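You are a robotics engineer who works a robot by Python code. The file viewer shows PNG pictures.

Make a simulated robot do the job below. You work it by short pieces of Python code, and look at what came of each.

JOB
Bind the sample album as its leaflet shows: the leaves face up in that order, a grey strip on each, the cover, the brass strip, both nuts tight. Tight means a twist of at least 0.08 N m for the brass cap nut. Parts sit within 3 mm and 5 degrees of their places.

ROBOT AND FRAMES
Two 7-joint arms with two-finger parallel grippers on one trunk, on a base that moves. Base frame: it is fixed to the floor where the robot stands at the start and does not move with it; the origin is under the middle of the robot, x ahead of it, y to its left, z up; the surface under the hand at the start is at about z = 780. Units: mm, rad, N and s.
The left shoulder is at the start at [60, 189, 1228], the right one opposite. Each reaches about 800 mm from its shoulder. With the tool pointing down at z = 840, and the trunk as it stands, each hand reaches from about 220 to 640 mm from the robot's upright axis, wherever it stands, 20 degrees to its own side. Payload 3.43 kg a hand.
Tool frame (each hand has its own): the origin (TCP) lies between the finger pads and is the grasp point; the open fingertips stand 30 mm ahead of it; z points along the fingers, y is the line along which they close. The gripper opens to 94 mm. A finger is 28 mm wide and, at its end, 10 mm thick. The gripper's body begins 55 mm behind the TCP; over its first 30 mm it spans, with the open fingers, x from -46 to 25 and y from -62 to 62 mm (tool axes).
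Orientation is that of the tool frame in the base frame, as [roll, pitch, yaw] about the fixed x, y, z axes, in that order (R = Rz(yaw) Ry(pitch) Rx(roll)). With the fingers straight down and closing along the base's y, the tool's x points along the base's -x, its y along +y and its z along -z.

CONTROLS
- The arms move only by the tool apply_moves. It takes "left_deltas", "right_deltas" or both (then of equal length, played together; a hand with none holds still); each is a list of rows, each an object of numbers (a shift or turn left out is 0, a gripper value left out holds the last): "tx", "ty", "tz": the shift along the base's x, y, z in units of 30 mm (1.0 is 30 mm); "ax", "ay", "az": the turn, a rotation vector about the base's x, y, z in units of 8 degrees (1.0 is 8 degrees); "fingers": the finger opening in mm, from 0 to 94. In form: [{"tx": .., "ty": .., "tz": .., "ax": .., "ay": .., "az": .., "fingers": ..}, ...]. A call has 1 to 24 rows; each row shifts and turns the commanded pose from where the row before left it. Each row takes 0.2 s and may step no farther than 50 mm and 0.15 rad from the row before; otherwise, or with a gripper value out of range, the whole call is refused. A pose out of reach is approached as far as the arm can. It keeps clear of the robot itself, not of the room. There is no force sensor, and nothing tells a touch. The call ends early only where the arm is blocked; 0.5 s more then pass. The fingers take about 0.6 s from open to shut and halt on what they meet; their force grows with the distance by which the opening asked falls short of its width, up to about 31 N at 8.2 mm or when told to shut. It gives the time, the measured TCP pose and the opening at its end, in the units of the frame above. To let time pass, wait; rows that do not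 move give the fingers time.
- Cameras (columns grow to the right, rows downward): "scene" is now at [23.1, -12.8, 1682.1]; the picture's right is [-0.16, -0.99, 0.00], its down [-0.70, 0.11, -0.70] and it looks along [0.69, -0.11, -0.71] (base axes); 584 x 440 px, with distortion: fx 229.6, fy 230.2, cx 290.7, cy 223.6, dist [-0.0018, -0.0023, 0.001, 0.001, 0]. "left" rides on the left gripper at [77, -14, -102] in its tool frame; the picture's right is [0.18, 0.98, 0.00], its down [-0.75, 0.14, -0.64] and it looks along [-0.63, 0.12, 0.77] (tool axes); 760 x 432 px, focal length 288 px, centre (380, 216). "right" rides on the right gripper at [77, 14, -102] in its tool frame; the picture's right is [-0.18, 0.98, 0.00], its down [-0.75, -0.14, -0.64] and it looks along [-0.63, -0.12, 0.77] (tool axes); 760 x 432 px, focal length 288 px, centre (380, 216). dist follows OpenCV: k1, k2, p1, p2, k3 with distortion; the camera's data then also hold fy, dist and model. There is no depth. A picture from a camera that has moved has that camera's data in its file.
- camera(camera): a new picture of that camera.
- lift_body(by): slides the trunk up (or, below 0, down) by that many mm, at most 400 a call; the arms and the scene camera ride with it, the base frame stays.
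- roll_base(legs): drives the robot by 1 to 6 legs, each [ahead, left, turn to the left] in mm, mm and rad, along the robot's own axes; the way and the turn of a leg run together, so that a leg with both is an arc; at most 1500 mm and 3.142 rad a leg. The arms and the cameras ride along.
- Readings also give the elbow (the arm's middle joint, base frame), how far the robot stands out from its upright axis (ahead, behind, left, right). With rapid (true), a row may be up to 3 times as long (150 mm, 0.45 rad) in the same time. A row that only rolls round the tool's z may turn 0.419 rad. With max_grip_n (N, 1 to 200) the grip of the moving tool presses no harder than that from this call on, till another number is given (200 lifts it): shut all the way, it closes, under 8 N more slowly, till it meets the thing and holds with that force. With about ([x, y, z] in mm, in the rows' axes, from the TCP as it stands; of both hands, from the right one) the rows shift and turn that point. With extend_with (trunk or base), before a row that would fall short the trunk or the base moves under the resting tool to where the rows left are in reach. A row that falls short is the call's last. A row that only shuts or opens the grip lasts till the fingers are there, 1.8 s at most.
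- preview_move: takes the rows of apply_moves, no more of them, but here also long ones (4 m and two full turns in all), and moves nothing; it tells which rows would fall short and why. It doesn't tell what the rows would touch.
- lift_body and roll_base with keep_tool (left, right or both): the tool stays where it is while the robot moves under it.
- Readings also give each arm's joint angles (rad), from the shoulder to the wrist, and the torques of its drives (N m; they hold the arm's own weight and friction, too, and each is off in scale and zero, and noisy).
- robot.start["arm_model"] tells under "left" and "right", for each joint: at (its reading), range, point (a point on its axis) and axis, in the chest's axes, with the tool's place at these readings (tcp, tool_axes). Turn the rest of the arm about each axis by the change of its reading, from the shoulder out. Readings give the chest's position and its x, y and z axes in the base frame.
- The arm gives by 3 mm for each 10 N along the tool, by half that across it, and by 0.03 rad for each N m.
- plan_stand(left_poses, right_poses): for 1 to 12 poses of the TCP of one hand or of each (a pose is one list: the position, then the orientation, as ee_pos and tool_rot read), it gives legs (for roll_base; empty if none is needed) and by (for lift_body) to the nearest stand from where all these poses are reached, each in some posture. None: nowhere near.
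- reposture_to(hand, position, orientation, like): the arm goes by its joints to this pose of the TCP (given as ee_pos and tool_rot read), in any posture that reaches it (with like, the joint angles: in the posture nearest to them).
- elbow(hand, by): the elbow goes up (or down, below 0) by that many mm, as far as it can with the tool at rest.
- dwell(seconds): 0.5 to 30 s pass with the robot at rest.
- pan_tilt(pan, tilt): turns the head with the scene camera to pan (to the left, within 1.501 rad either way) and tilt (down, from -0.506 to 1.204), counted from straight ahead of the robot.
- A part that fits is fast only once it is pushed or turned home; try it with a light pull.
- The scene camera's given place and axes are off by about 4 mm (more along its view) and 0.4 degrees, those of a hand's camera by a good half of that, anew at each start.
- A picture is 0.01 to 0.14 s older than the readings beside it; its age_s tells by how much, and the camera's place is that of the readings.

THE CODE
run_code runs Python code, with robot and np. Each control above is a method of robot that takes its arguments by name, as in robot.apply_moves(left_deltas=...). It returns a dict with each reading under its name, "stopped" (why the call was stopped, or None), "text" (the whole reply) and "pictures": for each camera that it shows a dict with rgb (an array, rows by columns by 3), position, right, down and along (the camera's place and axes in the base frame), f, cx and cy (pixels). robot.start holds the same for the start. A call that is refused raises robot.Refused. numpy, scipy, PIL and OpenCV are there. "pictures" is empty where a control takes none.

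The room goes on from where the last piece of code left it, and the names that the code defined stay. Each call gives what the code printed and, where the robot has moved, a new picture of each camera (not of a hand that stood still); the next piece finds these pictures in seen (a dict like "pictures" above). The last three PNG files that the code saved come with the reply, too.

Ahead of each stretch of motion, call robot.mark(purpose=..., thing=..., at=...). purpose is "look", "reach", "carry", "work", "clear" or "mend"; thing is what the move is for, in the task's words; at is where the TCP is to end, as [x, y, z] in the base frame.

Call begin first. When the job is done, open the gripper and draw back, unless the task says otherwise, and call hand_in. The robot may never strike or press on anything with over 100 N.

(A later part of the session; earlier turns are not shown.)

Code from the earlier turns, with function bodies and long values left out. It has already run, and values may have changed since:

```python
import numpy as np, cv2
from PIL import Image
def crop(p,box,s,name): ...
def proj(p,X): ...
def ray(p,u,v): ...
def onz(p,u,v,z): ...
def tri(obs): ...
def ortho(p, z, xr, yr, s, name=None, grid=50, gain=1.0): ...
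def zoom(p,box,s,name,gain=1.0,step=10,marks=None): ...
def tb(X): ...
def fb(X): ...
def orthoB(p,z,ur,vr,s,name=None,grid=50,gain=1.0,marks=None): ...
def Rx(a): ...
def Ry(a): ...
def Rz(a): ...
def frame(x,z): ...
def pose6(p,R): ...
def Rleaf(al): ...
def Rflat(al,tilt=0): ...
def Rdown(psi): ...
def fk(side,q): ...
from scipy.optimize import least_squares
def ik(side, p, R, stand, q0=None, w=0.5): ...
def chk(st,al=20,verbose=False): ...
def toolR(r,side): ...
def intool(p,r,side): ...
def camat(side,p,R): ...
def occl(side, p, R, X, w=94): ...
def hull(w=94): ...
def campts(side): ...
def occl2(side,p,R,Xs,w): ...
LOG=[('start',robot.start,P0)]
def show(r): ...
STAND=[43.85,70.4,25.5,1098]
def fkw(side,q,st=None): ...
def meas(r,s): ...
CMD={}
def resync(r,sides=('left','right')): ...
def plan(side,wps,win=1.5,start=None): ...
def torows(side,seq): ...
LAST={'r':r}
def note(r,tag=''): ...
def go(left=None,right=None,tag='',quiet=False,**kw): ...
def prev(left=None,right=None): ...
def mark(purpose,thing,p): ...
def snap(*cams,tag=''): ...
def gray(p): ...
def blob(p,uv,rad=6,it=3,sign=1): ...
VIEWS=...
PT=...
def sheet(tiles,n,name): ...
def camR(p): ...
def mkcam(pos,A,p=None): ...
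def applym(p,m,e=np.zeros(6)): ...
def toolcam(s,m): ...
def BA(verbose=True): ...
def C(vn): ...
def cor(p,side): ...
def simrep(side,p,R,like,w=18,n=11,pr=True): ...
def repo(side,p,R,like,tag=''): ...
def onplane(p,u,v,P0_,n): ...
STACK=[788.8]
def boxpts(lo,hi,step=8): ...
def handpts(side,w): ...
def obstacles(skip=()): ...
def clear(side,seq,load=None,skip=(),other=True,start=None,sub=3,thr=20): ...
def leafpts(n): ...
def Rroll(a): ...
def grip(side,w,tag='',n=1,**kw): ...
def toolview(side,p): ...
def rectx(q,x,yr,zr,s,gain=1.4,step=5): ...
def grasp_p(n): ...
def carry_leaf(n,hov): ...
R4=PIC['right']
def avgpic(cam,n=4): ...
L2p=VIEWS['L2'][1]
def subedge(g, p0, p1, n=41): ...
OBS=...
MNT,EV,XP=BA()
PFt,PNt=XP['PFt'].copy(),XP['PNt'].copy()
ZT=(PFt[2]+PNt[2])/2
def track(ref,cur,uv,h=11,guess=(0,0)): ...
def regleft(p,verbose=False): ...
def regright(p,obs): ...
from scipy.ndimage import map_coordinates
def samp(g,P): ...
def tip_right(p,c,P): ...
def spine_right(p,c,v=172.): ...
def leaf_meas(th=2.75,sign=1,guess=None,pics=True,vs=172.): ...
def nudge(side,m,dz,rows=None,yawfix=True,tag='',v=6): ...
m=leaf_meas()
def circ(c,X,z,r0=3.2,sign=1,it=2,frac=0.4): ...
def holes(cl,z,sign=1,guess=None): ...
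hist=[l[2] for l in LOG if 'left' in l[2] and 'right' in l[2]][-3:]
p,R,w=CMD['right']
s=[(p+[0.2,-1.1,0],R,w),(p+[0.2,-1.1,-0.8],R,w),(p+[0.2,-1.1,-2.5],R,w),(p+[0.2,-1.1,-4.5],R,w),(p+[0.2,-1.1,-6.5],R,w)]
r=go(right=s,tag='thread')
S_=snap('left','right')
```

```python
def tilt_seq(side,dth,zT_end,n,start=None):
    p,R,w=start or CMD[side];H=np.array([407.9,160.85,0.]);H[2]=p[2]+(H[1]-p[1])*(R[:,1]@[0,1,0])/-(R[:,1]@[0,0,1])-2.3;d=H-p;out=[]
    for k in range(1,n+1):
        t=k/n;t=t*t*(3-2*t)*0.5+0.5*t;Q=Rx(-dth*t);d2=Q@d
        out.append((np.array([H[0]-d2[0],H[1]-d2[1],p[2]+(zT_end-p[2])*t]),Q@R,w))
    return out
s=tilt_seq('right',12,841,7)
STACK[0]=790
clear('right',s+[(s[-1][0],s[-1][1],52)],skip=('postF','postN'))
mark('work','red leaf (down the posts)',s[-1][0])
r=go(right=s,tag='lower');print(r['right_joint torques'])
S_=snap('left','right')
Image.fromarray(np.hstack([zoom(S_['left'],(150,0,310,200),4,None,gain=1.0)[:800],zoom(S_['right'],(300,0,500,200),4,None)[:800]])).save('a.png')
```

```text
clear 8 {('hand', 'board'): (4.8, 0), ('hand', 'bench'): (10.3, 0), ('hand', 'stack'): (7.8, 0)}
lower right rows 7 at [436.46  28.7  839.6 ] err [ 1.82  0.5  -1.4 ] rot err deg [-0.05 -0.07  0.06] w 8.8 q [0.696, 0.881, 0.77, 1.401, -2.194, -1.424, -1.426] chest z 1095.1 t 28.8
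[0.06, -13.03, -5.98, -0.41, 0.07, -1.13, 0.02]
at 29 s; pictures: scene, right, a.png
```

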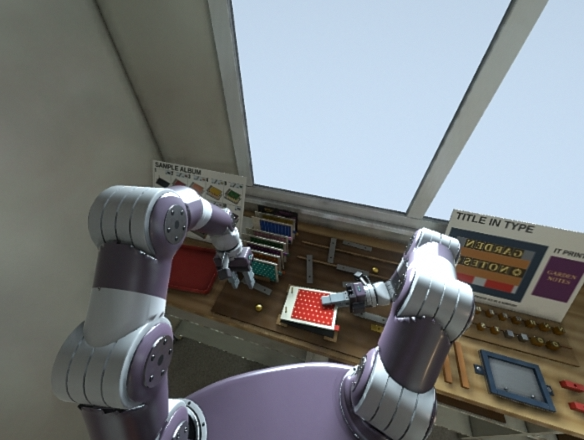

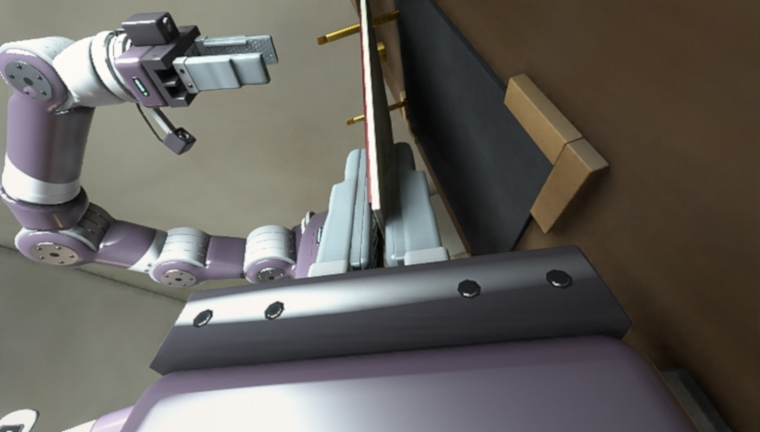

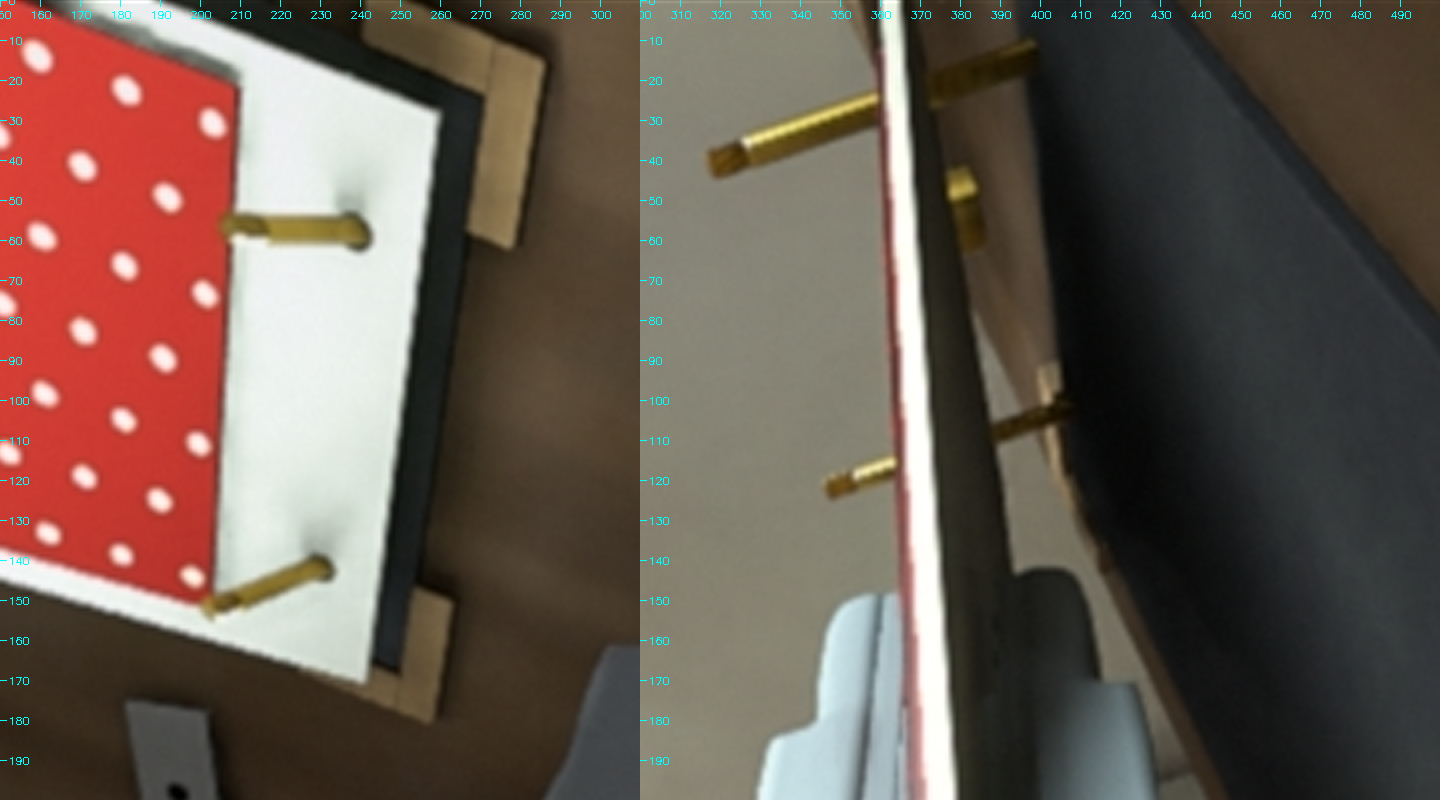

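```python
def simrep2(side,pa,Ra,pb,Rb,likeb,w,qa=None,n=16,skip=(),pr=False):
    STAND[3]=LAST['r']['chest position'][2]
    q0,e0=ik(side,pa,Ra,STAND,np.array(LAST['r'][side+'_joint angles']) if qa is None else np.array(qa),0.1)
    q1,e=ik(side,pb,Rb,STAND,np.array(likeb),0.1);out=[]
    for t in np.linspace(0,1,n):
        P,Q,pts=fkw(side,q0+t*(q1-q0));out.append((P,Q,w))
    Ps=np.array([o[0] for o in out]);print('q0',q0,round(e0,1),'q1',q1,round(e,1),'len',np.linalg.norm(np.diff(Ps,axis=0),axis=1).sum().round(),'box',Ps.min(0),Ps.max(0))
    if pr:
        for o in out: print(o[0],o[1][:,2])
    o=clear(side,out[1:],start=out[0],sub=1,thr=45,skip=skip);return q1,o
STACK[0]=796
for pa,Ra in [([435,-55,870],Rflat(20,20)),([435,-70,880],Rflat(20,40))]:
    for pb,Rb,like in [([445,-112,885],Rdown(90),[0.7,0.4,0.5,2.0,0,0.25,-0.9]),([552,-61,885],Rdown(105),[0.5,0.6,0.4,1.7,0,0.5,-1.5]),([565,127,885],Rdown(194),[0.0,0.6,0.4,1.7,0,0.5,-2.9])]:
        simrep2('right',pa,Ra,pb,Rb,like,44)
```

```text
q0 [ 0.9   0.76  0.71  1.44 -2.44 -1.41 -1.29] 0.0 q1 [ 0.58  0.24  0.5   2.16 -0.    0.25 -1.7 ] 0.0 len 376.0 box [ 435.   -138.86  861.14] [598.03 -38.34 885.  ]
clear 15 {('hand', 'board'): (30.5, 4), ('hand', 'bench'): (36.0, 4), ('hand', 'stack'): (31.8, 1), ('hand', 'rails'): (16.5, 6), ('hand', 'leafletR'): (32.4, 0), ('hand', 'nutR'): (16.1, 6)}
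q0 [ 0.9   0.76  0.71  1.44 -2.44 -1.41 -1.29] 0.0 q1 [ 0.41  0.48  0.39  1.78 -0.    0.49 -1.79] 0.0 len 393.0 box [ 435.   -116.54  846.  ] [660.72 -39.75 885.  ]
clear 15 {('hand', 'board'): (14.9, 3), ('hand', 'bench'): (20.4, 3), ('hand', 'stack'): (28.7, 0), ('hand', 'rails'): (0.0, 4), ('hand', 'leafletR'): (27.7, 0), ('hand', 'nutR'): (9.2, 6)}
q0 [ 0.9   0.76  0.71  1.44 -2.44 -1.41 -1.29] 0.0 q1 [-0.04  0.66  0.3   1.54 -0.    0.65 -2.9 ] 0.0 len 463.0 box [435.   -55.   836.82] [698.84 127.   885.  ]
clear 15 {('hand', 'board'): (5.7, 3), ('hand', 'bench'): (11.2, 3), ('hand', 'stack'): (22.5, 0), ('hand', 'rails'): (0.0, 3), ('hand', 'leafletR'): (27.9, 0), ('hand', 'nutR'): (27.8, 4), ('hand', 'green'): (40.9, 14)}
q0 [ 0.86  0.54  0.7   1.6  -2.54 -1.16 -1.07] 0.0 q1 [ 0.58  0.24  0.5   2.16 -0.    0.25 -1.7 ] 0.0 len 334.0 box [ 435.   -137.89  877.8 ] [580.73 -51.24 885.  ]
clear 15 {('hand', 'rails'): (38.9, 5), ('hand', 'leafletR'): (44.7, 0), ('hand', 'nutR'): (42.2, 6)}
q0 [ 0.86  0.54  0.7   1.6  -2.54 -1.16 -1.07] 0.0 q1 [ 0.41  0.48  0.39  1.78 -0.    0.49 -1.79] 0.0 len 357.0 box [ 435.   -118.14  868.7 ] [646.64 -54.49 885.  ]
clear 15 {('hand', 'board'): (38.6, 2), ('hand', 'bench'): (44.1, 2), ('hand', 'rails'): (23.8, 4), ('hand', 'leafletR'): (39.6, 0), ('hand', 'nutR'): (25.0, 6)}
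q0 [ 0.86  0.54  0.7   1.6  -2.54 -1.16 -1.07] 0.0 q1 [-0.04  0.66  0.3   1.54 -0.    0.65 -2.9 ] 0.0 len 446.0 box [435.   -70.   863.01] [687.97 127.   885.  ]
clear 15 {('hand', 'board'): (32.0, 2), ('hand', 'bench'): (37.5, 2), ('hand', 'rails'): (17.1, 3), ('hand', 'leafletR'): (40.1, 0), ('hand', 'green'): (40.9, 14)}
at 29 s; pictures: none, as the robot has not moved
```

```python
p,R,w=CMD['right']
RE=Rdown(88.8)
s=plan('right',[(p+[0,-78,0],R,50,22),([440,-80,875],Rflat(20,45),46,40),([445,-112,880],Rdown(150),44,40),([445,-112,870],RE,44,40)],start=(p,R,50))
t=prev(right=s)
s=plan('right',[(p+[0,-78,0],R,50,22),([440,-75,885],Rflat(20,52),46,40)],start=(p,R,50))
t=prev(right=s)
simrep2('right',[440,-75,885],Rflat(20,52),[445,-112,872],RE,[0.6,0.25,0.5,2.1,0,0.25,-1.7],44,pr=True)
```

```text
25 rows: right hand would fall short: row 16, 17, 18, 19, 20, 21, 22, 23, 24 (row 16: joint 4, 5 at its end (1 is at the shoulder); short by 2.0 mm and 0.07 rad; another posture of the arm reaches the last pose; with extend_with the robot looks for a place from which the rows are in reach)
11 rows: every row is in reach
q0 [ 0.79  0.44  0.68  1.66 -2.62 -1.03 -0.89] 0.0 q1 [ 0.58  0.26  0.54  2.13 -0.    0.21 -1.68] 0.0 len 311.0 box [ 440.   -131.8   870.47] [571.66 -49.03 885.53]
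[440. -75. 885.] [-0.34  0.58 -0.74]
[466.63 -60.26 884.01] [-0.2   0.62 -0.76]
[492.7  -51.67 884.08] [-0.05  0.63 -0.77]
[516.85 -49.03 884.65] [ 0.08  0.62 -0.78]
[537.8  -51.8  885.27] [ 0.2   0.57 -0.79]
[554.46 -59.14 885.53] [ 0.3   0.51 -0.81]
[565.94 -69.92 885.19] [ 0.38  0.43 -0.82]
[571.66 -82.86 884.1 ] [ 0.42  0.34 -0.84]
[571.36 -96.54 882.27] [ 0.44  0.25 -0.86]
[ 565.11 -109.54  879.86] [ 0.44  0.16 -0.89]
[ 553.32 -120.52  877.11] [ 0.4   0.08 -0.91]
[ 536.72 -128.26  874.37] [ 0.34  0.01 -0.94]
[ 516.31 -131.8   872.07] [ 0.27 -0.03 -0.96]
[ 493.3  -130.45  870.62] [ 0.18 -0.04 -0.98]
[ 469.06 -123.85  870.47] [ 0.09 -0.04 -1.  ]
[ 445. -112.  872.] [ 0.  0. -1.]
clear 15 {}
at 29 s; pictures: scene
```

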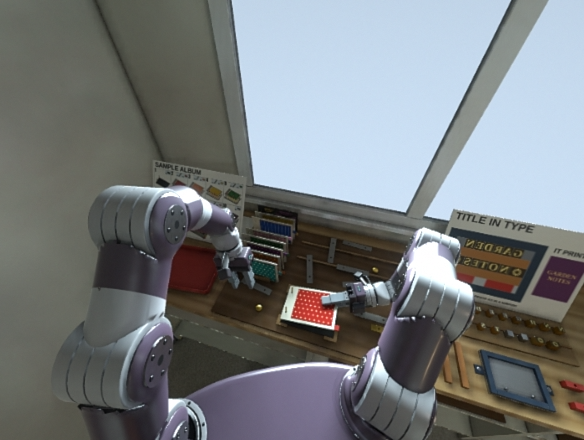

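```python
p,R,w=CMD['right']
OUT=(np.array([440,-72,882.]),Rflat(20,45))
mark('clear','red leaf',OUT[0])
s=[(p,R,20),(p,R,35),(p,R,50)]+plan('right',[(p+[0,-78,-2],R,50,20),(OUT[0],OUT[1],44,40)],start=(p,R,50))
clear('right',s,skip=('stack',))
go(right=s,tag='out')
S_=snap('left','right',tag='red placed');zoom(S_['left'],(0,0,320,220),4,'a.png',gain=1.2)
```

```text
clear 13 {('hand', 'board'): (9.1, 6), ('hand', 'bench'): (14.6, 6), ('hand', 'type'): (18.4, 6)}
out right rows 13 at [440.87 -71.13 881.1 ] err [ 0.87  0.87 -0.9 ] rot err deg [ 0.01  0.22 -0.06] w 44.3 q [0.826, 0.487, 0.702, 1.614, -2.567, -1.117, -0.993] chest z 1095.1 t 32.4
at 32 s; pictures: scene, right, a.png
```

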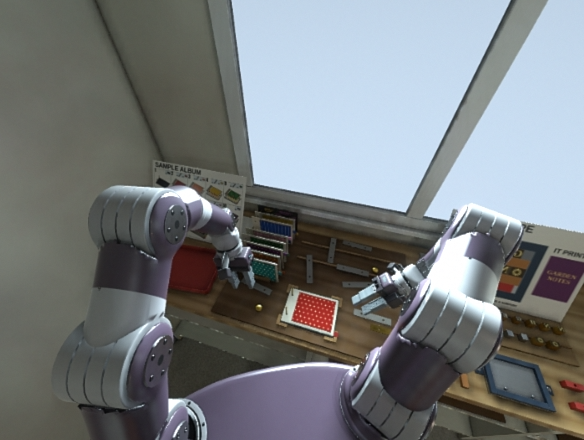

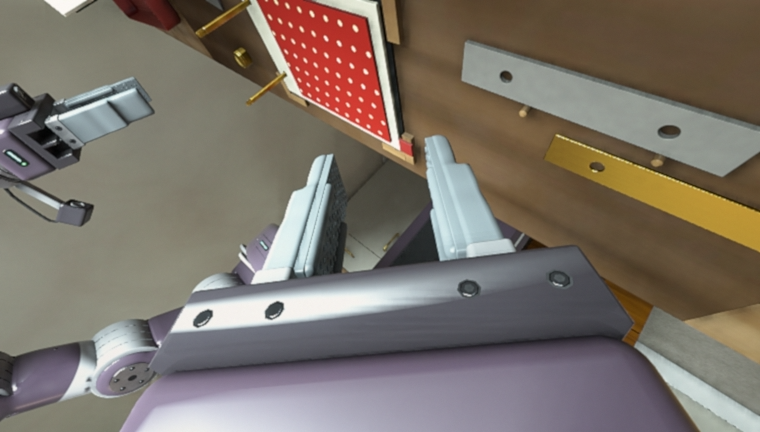

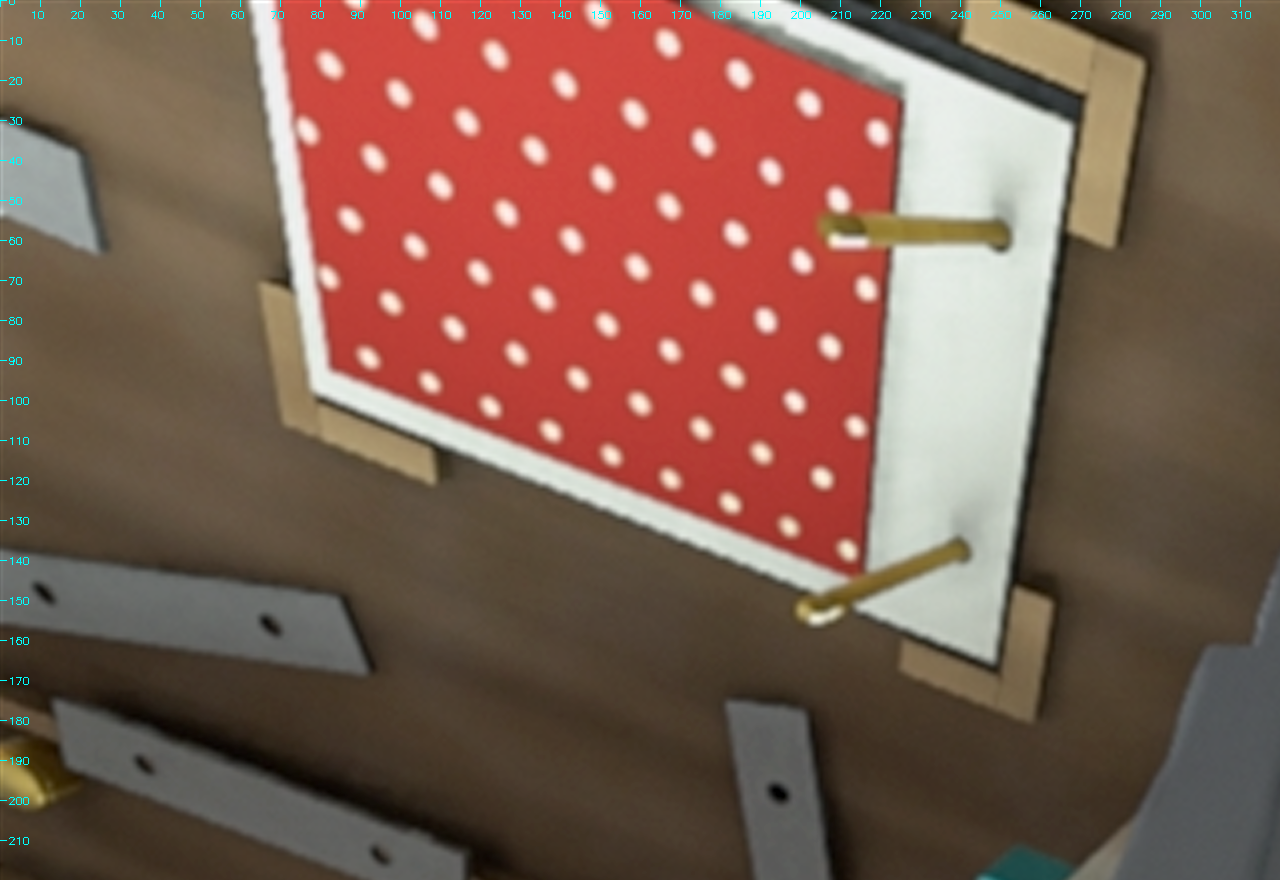

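```python
R5=S_['right'];VIEWS['R5']=('right',R5)
c=cor(R5,'right')
for n in ('E1','E2'):
    X,rad,e,k=circ(c,XP[n],XP[n][2]);uv=proj(c,fb(X));print(n,X,rad,e,k,uv);OBS.append(('R5',n,uv[0],uv[1],0.3))
zoom(R5,(450,30,760,230),4.5,'a.png',gain=1.2)
q1,_=simrep2('right',*CMD['right'][:2],[445.2,-112.2,865],RE,[0.6,0.25,0.5,2.1,0,0.25,-1.7],44)
mark('reach','grey strip 1',[445.2,-112.2,865])
r=repo('right',[445.2,-112.2,865],RE,q1,'pre E')
S_=snap('right',tag='pre E');R6=S_['right'];VIEWS['R6']=('right',R6)
orthoB(cor(R6,'right'),789.5,(380,500),(-240,-20),6,'b.png',grid=10,gain=1.1)
```

```text
E1 [447.03 -76.99 789.59] 3.2365672641303314 0.07213027690643581 48 [505.44  76.25]
E2 [ 445.3  -147.08  789.57] 3.334992508454361 0.05575981004053365 48 [668.39 131.43]
q0 [ 0.83  0.49  0.7   1.61 -2.57 -1.12 -1.  ] 0.0 q1 [ 0.58  0.28  0.55  2.12 -0.01  0.19 -1.68] 0.0 len 319.0 box [ 440.   -131.96  862.48] [576.51 -48.23 882.  ]
clear 15 {('hand', 'board'): (39.5, 11), ('hand', 'rails'): (35.4, 6), ('hand', 'nutR'): (41.5, 6)}
pre E right at [ 444.97 -112.94  866.1 ] err [-0.23 -0.74  1.1 ] rot err [-0.   -0.03 -0.13] q [0.583, 0.29, 0.527, 2.143, 0.003, 0.18, -1.691] chest 1095.6 t 35.5
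at 35 s; pictures: scene, right, a.png, b.png
```

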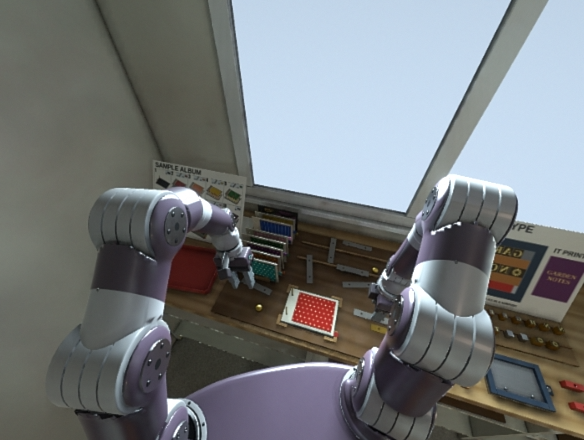

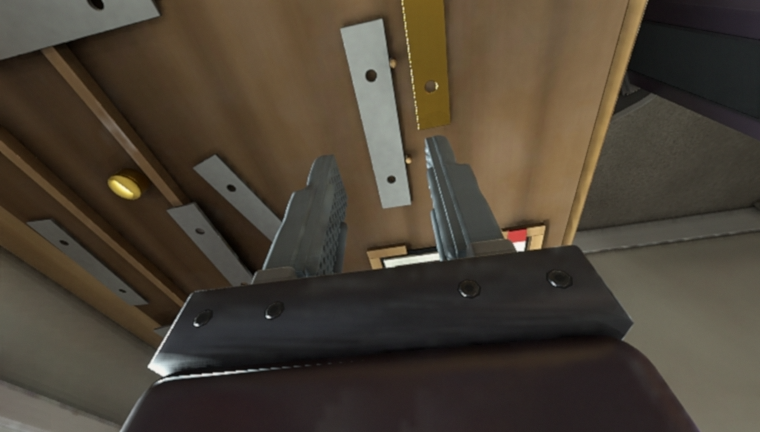

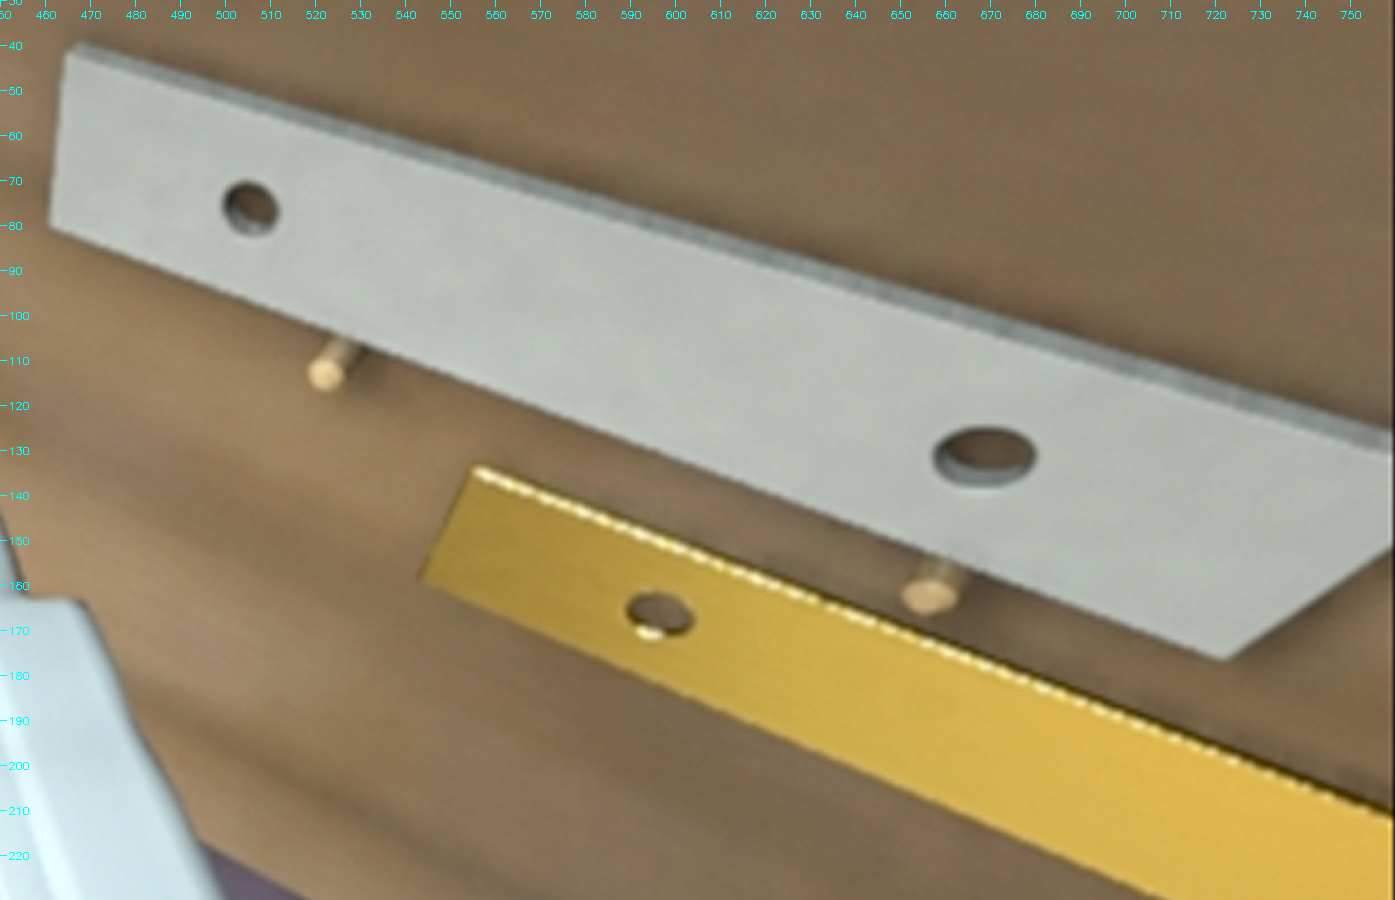

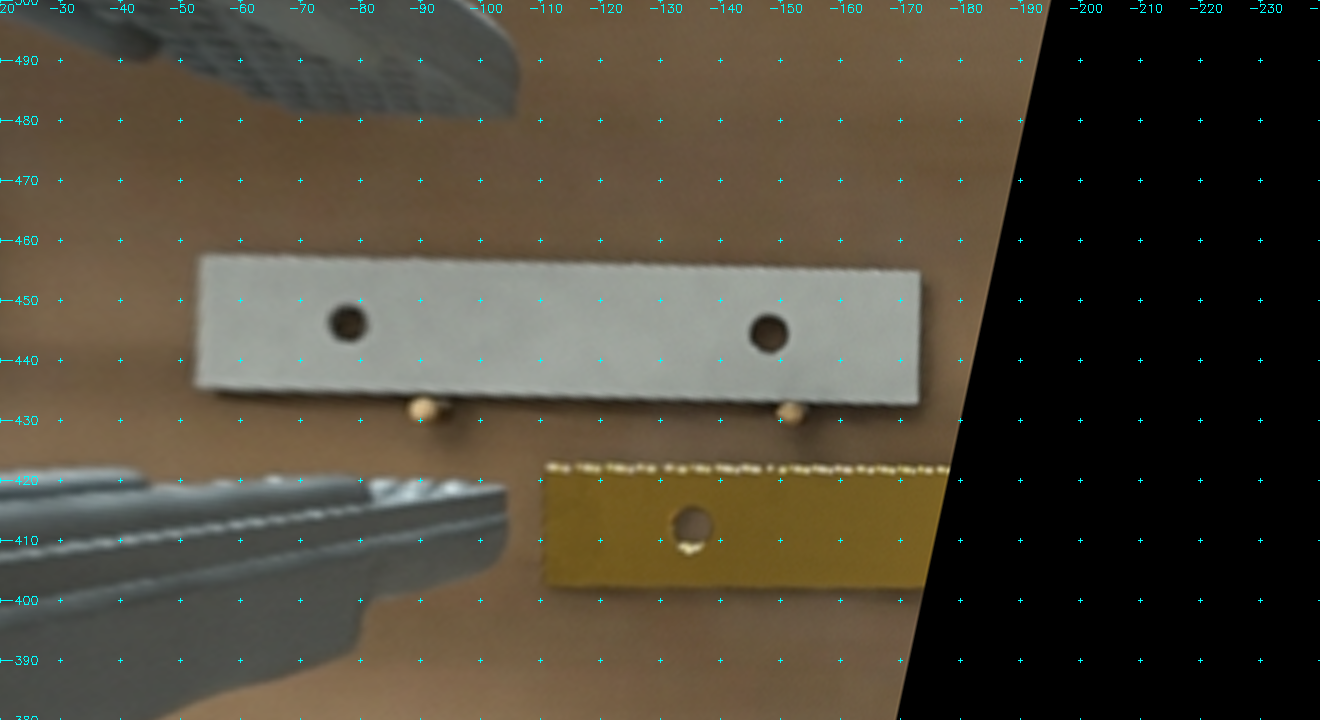

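```python
c=cor(R6,'right')
for n in ('E1','E2'):
    X,rad,e,k=circ(c,XP[n],XP[n][2]);uv=proj(c,fb(X));print(n,X,rad,e,k,uv);OBS.append(('R6',n,uv[0],uv[1],0.2))
for n in ('D2','C2','G1','G2'):
    b=blob(R6,proj(c,fb(XP[n] if n in XP else PT[n])),7);print(n,b)
    if n in('D2','C2'): OBS.append(('R6',n,b[0],b[1],0.3))
    else:
        OBS.append(('R6',n,b[0],b[1],0.3));b2=blob(L2p,proj(C('L2'),fb(np.array(PT[n])-[0,0,3.5])),5);print(b2);OBS.append(('L2',n,b2[0],b2[1],0.3))
MNT2,EV2,XP2=BA()
tc=toolcam('right',MNT2['right'])
ob=[((285.7,162),-1,93.9),((477.8,128.5),1,93.9),((358.7,149),-1,18.4),((398.2,141),1,18.4)]
s=least_squares(lambda x:np.concatenate([proj(tc,[x[0],sg*(w/2+x[2])+x[3],x[1]])-uv for uv,sg,w in ob]),[14,30,0,0]);print(s.x,s.fun)
zoom(R5,(640,90,720,150),14,'a.png',gain=1.0,step=5)
zoom(R6,(300,120,470,220),7,'b.png',gain=1.2,step=10)
```

```text
E1 [446.13 -78.03 789.59] 3.1910762206623944 0.03792219087293236 48 [390.89 179.11]
E2 [ 444.45 -148.11  789.57] 3.285673502578389 0.016845644372412538 48 [370.6   75.39]
D2 [230.8  187.74  83.    50.79]
C2 [199.27 231.16  56.33  38.75]
G1 [122.01 290.48  52.    17.58]
[111.2  279.48  25.    24.3 ]
G2 [ 63.56 242.31  52.67  31.64]
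[ 61.68 262.7   52.67  17.69]
rms 1.4490169377454492 [('L2', 'G1', array([-1. , 16.6])), ('L2', 'G2', array([-0.2,  6.4]))]
tip [14.16 27.84]
left cam in tool [ 74.64 -14.97 -99.11] [-0.08  0.02  0.4 ]
right cam in tool [  76.53   12.69 -100.18] [-0.04 -0.07  0.3 ]
L0 [-0.06 -0.21  0.41] [-0.03 -0.   -0.02]
L1 [-0.14 -0.34  0.09] [-0.01  0.   -0.02]
L2 [-0.27  0.27 -0.44] [ 0.14 -0.01  0.01]
R0 [-0.74 -0.29  0.64] [-0.05  0.01 -0.03]
R1 [ 0.31 -0.21  0.72] [-0.05 -0.03 -0.01]
R2 [ 0.28  0.09 -0.11] [ 0.02 -0.04  0.02]
R3 [0.55 0.98 0.01] [ 0.02 -0.01 -0.1 ]
R4 [ 0.03 -0.56 -0.38] [-0.01  0.01  0.01]
R5 [-0.73  0.11 -0.2 ] [0.   0.01 0.01]
R6 [ 0.47  0.61 -0.27] [0.02 0.1  0.02]
A1 [532.03 117.99 791.66]
A2 [599.64 134.98 797.27]
B1 [640.36  55.86 792.54]
B2 [709.8   58.78 800.78]
C1 [602.77   3.02 797.52]
C2 [602.01 -66.97 797.38]
D1 [543.13 -27.34 789.55]
D2 [561.68 -94.81 789.4 ]
E1 [445.91 -77.29 789.46]
E2 [ 444.24 -147.26  789.5 ]
F1 [ 564.73 -207.23  793.28]
F2 [ 634.21 -208.23  801.74]
G1 [737.14  -3.92 787.59]
G2 [731.99 -73.76 788.42]
H1 [436.28 260.89 789.45]
H2 [448.26 329.87 789.47]
Jfl [481.69 183.49 791.33]
Jfr [480.93 -10.67 791.32]
Jnl [333.5  184.08 791.31]
Jnr [332.67  -9.48 791.32]
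PFb [443.07 160.62 789.96]
PFt [443.02 160.6  845.37]
PNb [373.03 161.12 789.94]
PNt [373.05 161.14 845.38]
[13.48 29.46  0.66 -0.04] [ 0.28 -0.18  0.14 -0.72 -0.3  -0.02 -0.12  0.94]
at 35 s; pictures: a.png, b.png
```

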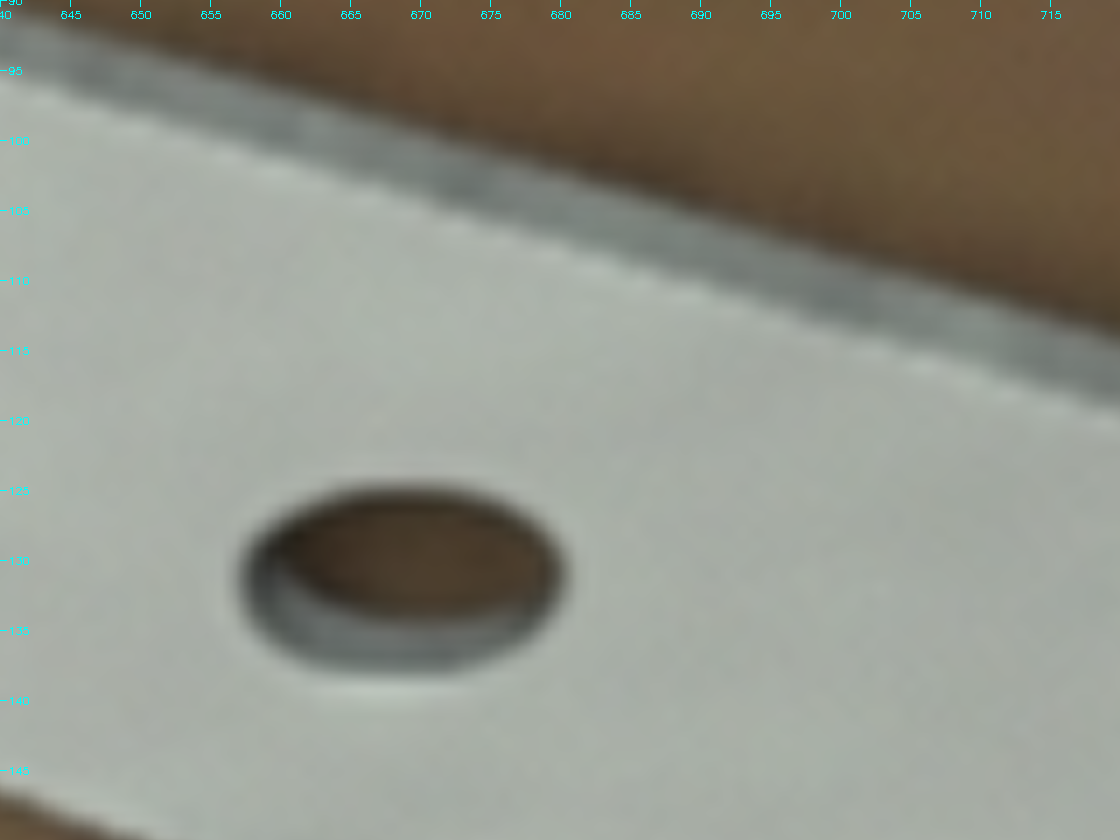

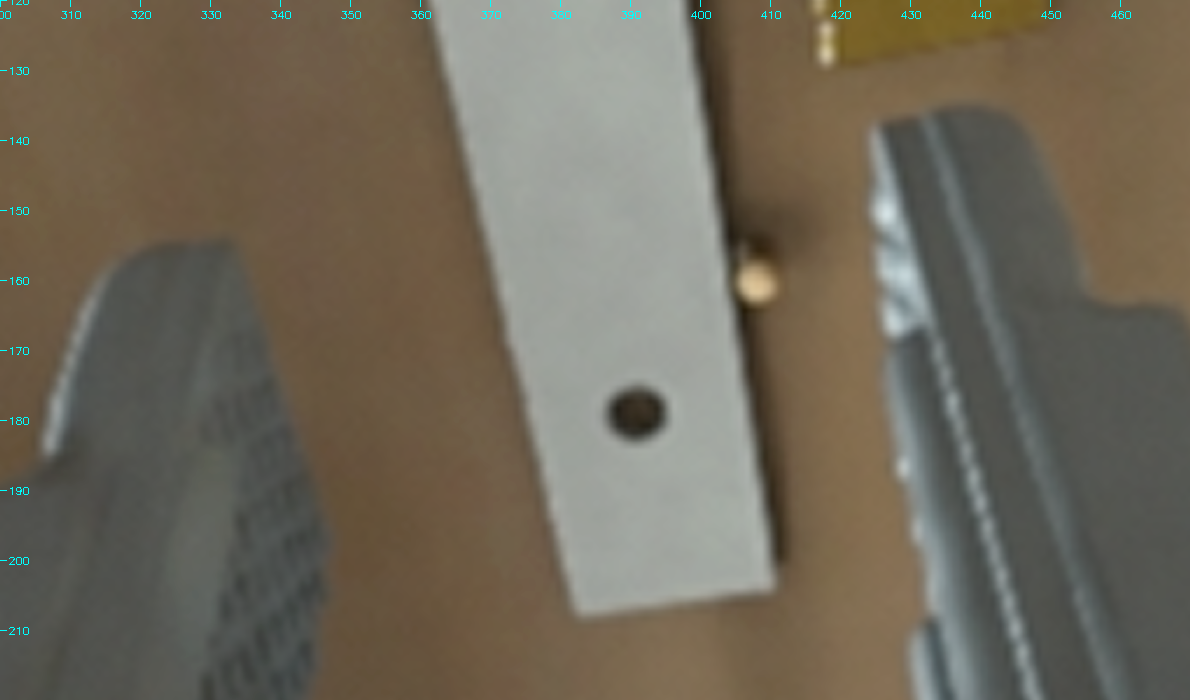

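```python
OBS=[o for o in OBS if not(o[0]=='L2' and o[1] in('G1','G2'))]
c=cor(R5,'right');a=tb(onz(c,690,110.6,789.6));b=onplane(c,690,105.3,a,[1,-0.024,0]);print('thick',a,b)
GP=np.array([446.0,-114.5,816.3]);RE=Rdown(88.6)
mark('reach','grey strip 1',GP)
go(right=plan('right',[(GP+[0,0,14],RE,28,18),(GP,RE,28,6)]),tag='down');print(LAST['r']['right_joint torques'])
S_=snap('right');pr=S_['right']
def strip_in_tool(side,p,z=27.,guess=((35,0),(-35,0)),sign=1,r0=3.2):
    tc=toolview(side,p);q=dict(tc)
    for k in ('position','right','down','along'): q[k]=fb(tc[k])   # so that circ's bench frame is the tool frame
    H=[];info=[]
    for g0 in guess:
        b=blob(p,proj(tc,[g0[0],g0[1],z]),12 if g0[0]>0 else 8,sign=sign,it=2);X,rad,e,n=circ(q,onz(tc,b[0],b[1],z),z,sign=sign,r0=r0);H.append(X);info.append((round(float(rad),2),round(float(e),2),n))
    H=np.array(H);o=tc['position'];k=70/np.linalg.norm(H[0]-H[1]);H=o+(H-o)*k
    return H,info
print(strip_in_tool('right',pr))
zoom(pr,(290,0,490,270),4,'a.png',gain=1.2)
```

```text
thick [ 456.01 -147.66  789.6 ] [ 456.03 -146.85  786.89]
down right rows 6 at [ 446.4  -115.02  819.  ] err [ 0.4  -0.52  2.7 ] rot err deg [0.07 0.55 0.02] w 28.7 q [0.592, 0.433, 0.593, 2.053, 0.021, 0.073, -1.717] chest z 1094.4 t 37.0
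[-0.4, -8.06, -6.12, -1.64, 0.05, -0.33, 0.09]
(array([[ 32.11,   0.04,  29.04],
       [-37.89,  -0.15,  29.04]]), [(3.34, 0.04, 48), (3.1, 0.05, 48)])
at 37 s; pictures: scene, right, a.png
```

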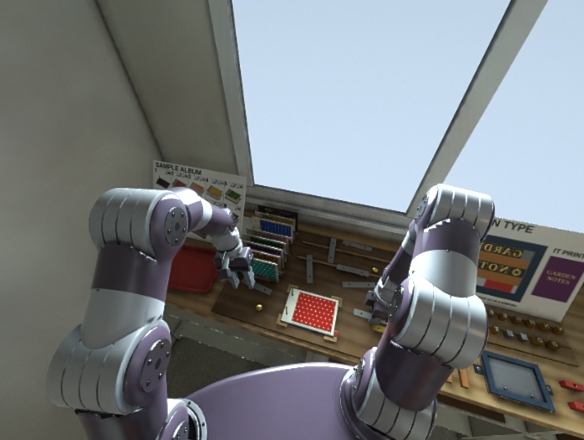

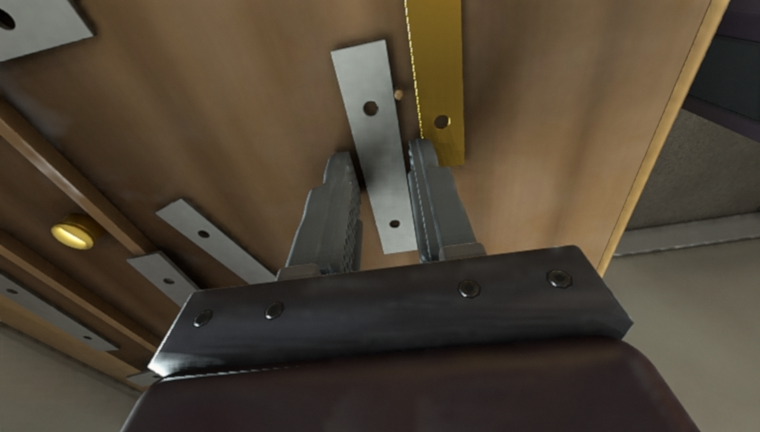

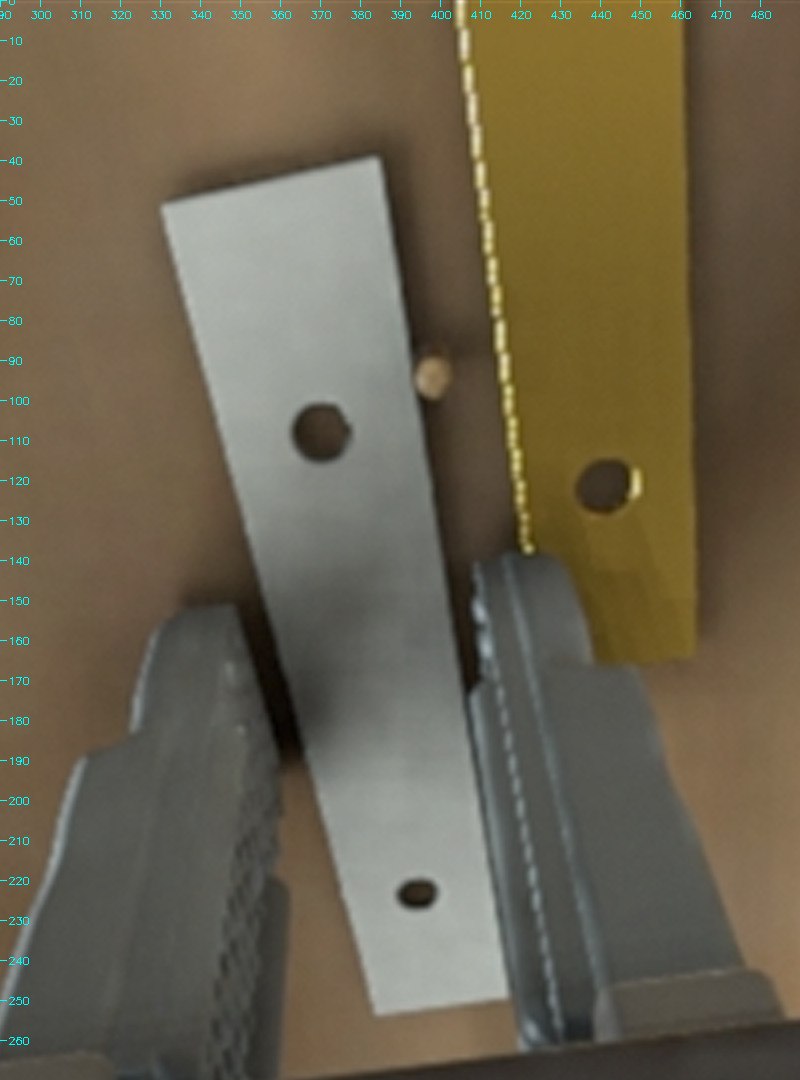

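```python
tc=toolview('right',pr)
for n,uv,z in [('E near edge',(401,140),29),('E far edge',(357,150),29),('brass edge',(421.5,136),30.2),('pad near',(408.3,141),29.3),('pad far',(348.3,151.3),29.3),('peg',(398,94),24)]:
    print(n,onz(tc,*uv,z))
Image.fromarray(rectx(tc,14,(-35,35),(-10,45),12,gain=1.3)).save('a.png')
```

```text
E near edge [14.61 11.42 29.  ]
E far edge [ 13.44 -10.6   29.  ]
brass edge [14.23 21.37 30.2 ]
pad near [13.29 14.8  29.3 ]
pad far [ 13.41 -15.05  29.3 ]
peg [37.55 13.14 24.  ]
at 37 s; pictures: a.png
```

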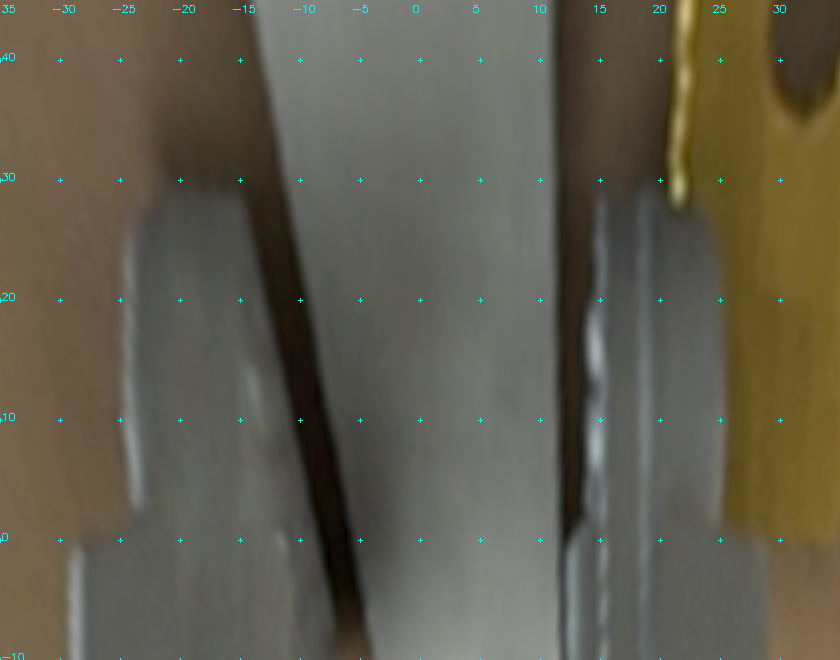

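```python
mark('mend','grey strip 1 (finger on the brass strip)',GP+[0.4,0,0])
p=GP+[0.4,0,3.8]
go(right=[(p,RE,28),(p,RE,23),(p,RE,23)],tag='unload')
pr=snap('right')['right'];print(strip_in_tool('right',pr));tc=toolview('right',pr)
Image.fromarray(rectx(tc,14,(-35,35),(-10,45),12,gain=1.3)).save('a.png')
```

```text
unload right rows 3 at [ 447.2  -112.98  820.4 ] err [0.8  1.52 0.3 ] rot err deg [-0.12 -0.09  0.13] w 22.8 q [0.586, 0.422, 0.597, 2.061, -0.019, 0.061, -1.67] chest z 1095.0 t 37.9
(array([[ 33.12,  -0.51,  29.66],
       [-36.88,  -0.73,  29.66]]), [(3.26, 0.01, 48), (3.12, 0.03, 48)])
at 38 s; pictures: scene, right, a.png
```

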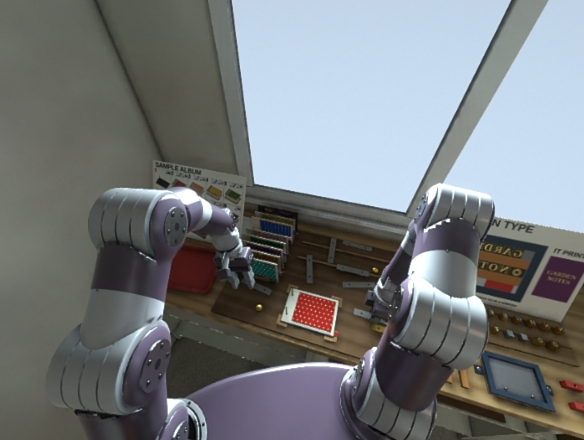

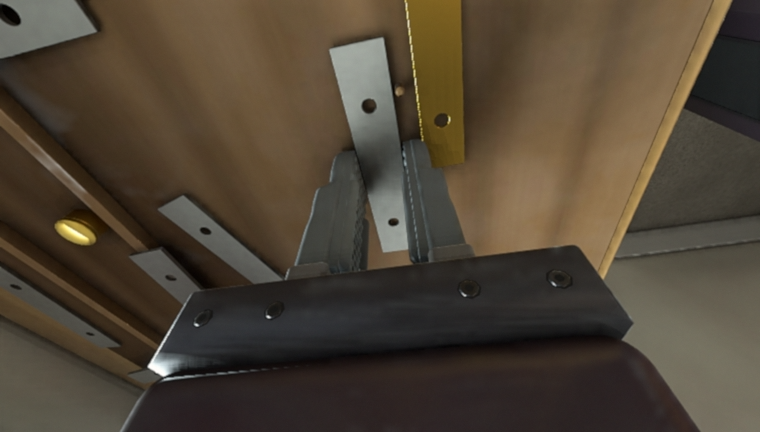

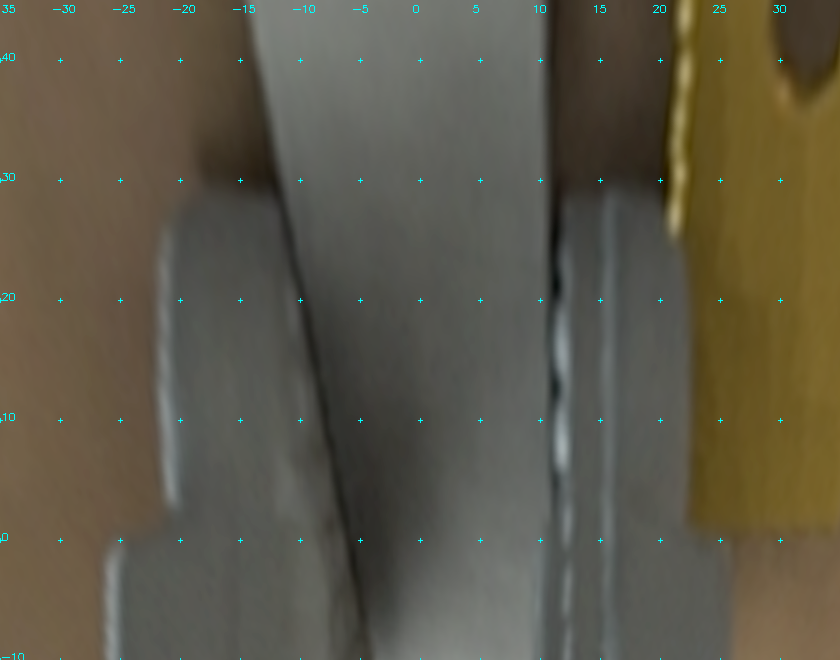

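```python
p=CMD['right'][0]+[0.6,0,0]
go(right=[(p,RE,23),(p-[0,0,1.8],RE,23),(p-[0,0,3.6],RE,23)],tag='down2');print(LAST['r']['right_joint torques'])
pr=snap('right')['right'];H,info=strip_in_tool('right',pr);print(H,info);tc=toolview('right',pr);im1=rectx(tc,14,(-35,35),(-10,45),9,gain=1.3);ims=[im1]
if H[0,2]<27.8:
    grip('right',0,'close');pr=snap('right')['right'];print(strip_in_tool('right',pr));ims.append(rectx(toolview('right',pr),14,(-35,35),(-10,45),9,gain=1.3))
Image.fromarray(np.hstack(ims)).save('a.png')
```

```text
down2 right rows 3 at [ 446.65 -114.13  818.5 ] err [-0.35  0.37  2.  ] rot err deg [-0.12 -0.09  0.13] w 22.7 q [0.588, 0.431, 0.6, 2.053, -0.038, 0.058, -1.653] chest z 1096.1 t 38.8
[0.0, -7.91, -5.74, -1.15, -0.18, -0.13, 0.13]
[[ 32.89  -0.29  28.56]
 [-37.11  -0.45  28.56]] [(3.31, 0.04, 48), (3.21, 0.05, 48)]
at 39 s; pictures: scene, a.png
```

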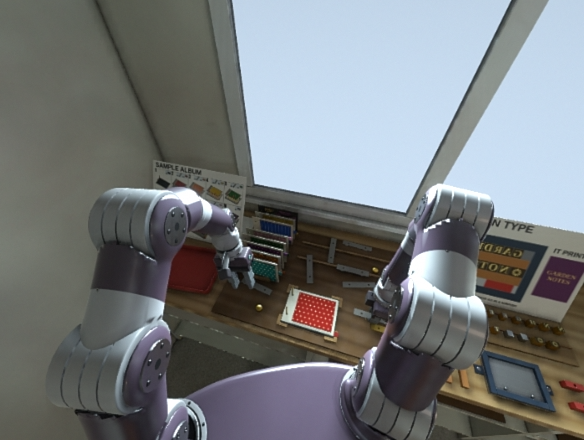

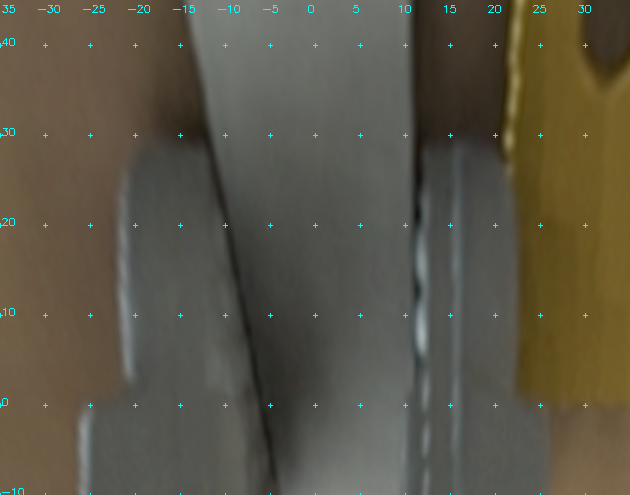

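```python
grip('right',0,'close',max_grip_n=14);print(LAST['r']['right_joint torques'])
pr=snap('right')['right'];print(strip_in_tool('right',pr));Image.fromarray(rectx(toolview('right',pr),14,(-35,35),(-10,45),12,gain=1.3)).save('a.png')
```

```text
close right rows 1 at [ 446.69 -114.22  818.5 ] err [-0.31  0.28  2.  ] rot err deg [-0.06 -0.09  0.13] w 21.3 q [0.59, 0.435, 0.593, 2.058, 0.0, 0.056, -1.693] chest z 1096.0 t 39.4
[0.33, -8.31, -5.14, -1.23, -0.12, 0.2, 0.05]
(array([[ 32.67,  -0.12,  27.5 ],
       [-37.33,  -0.37,  27.5 ]]), [(3.35, 0.04, 48), (3.17, 0.03, 44)])
at 39 s; pictures: scene, a.png
```

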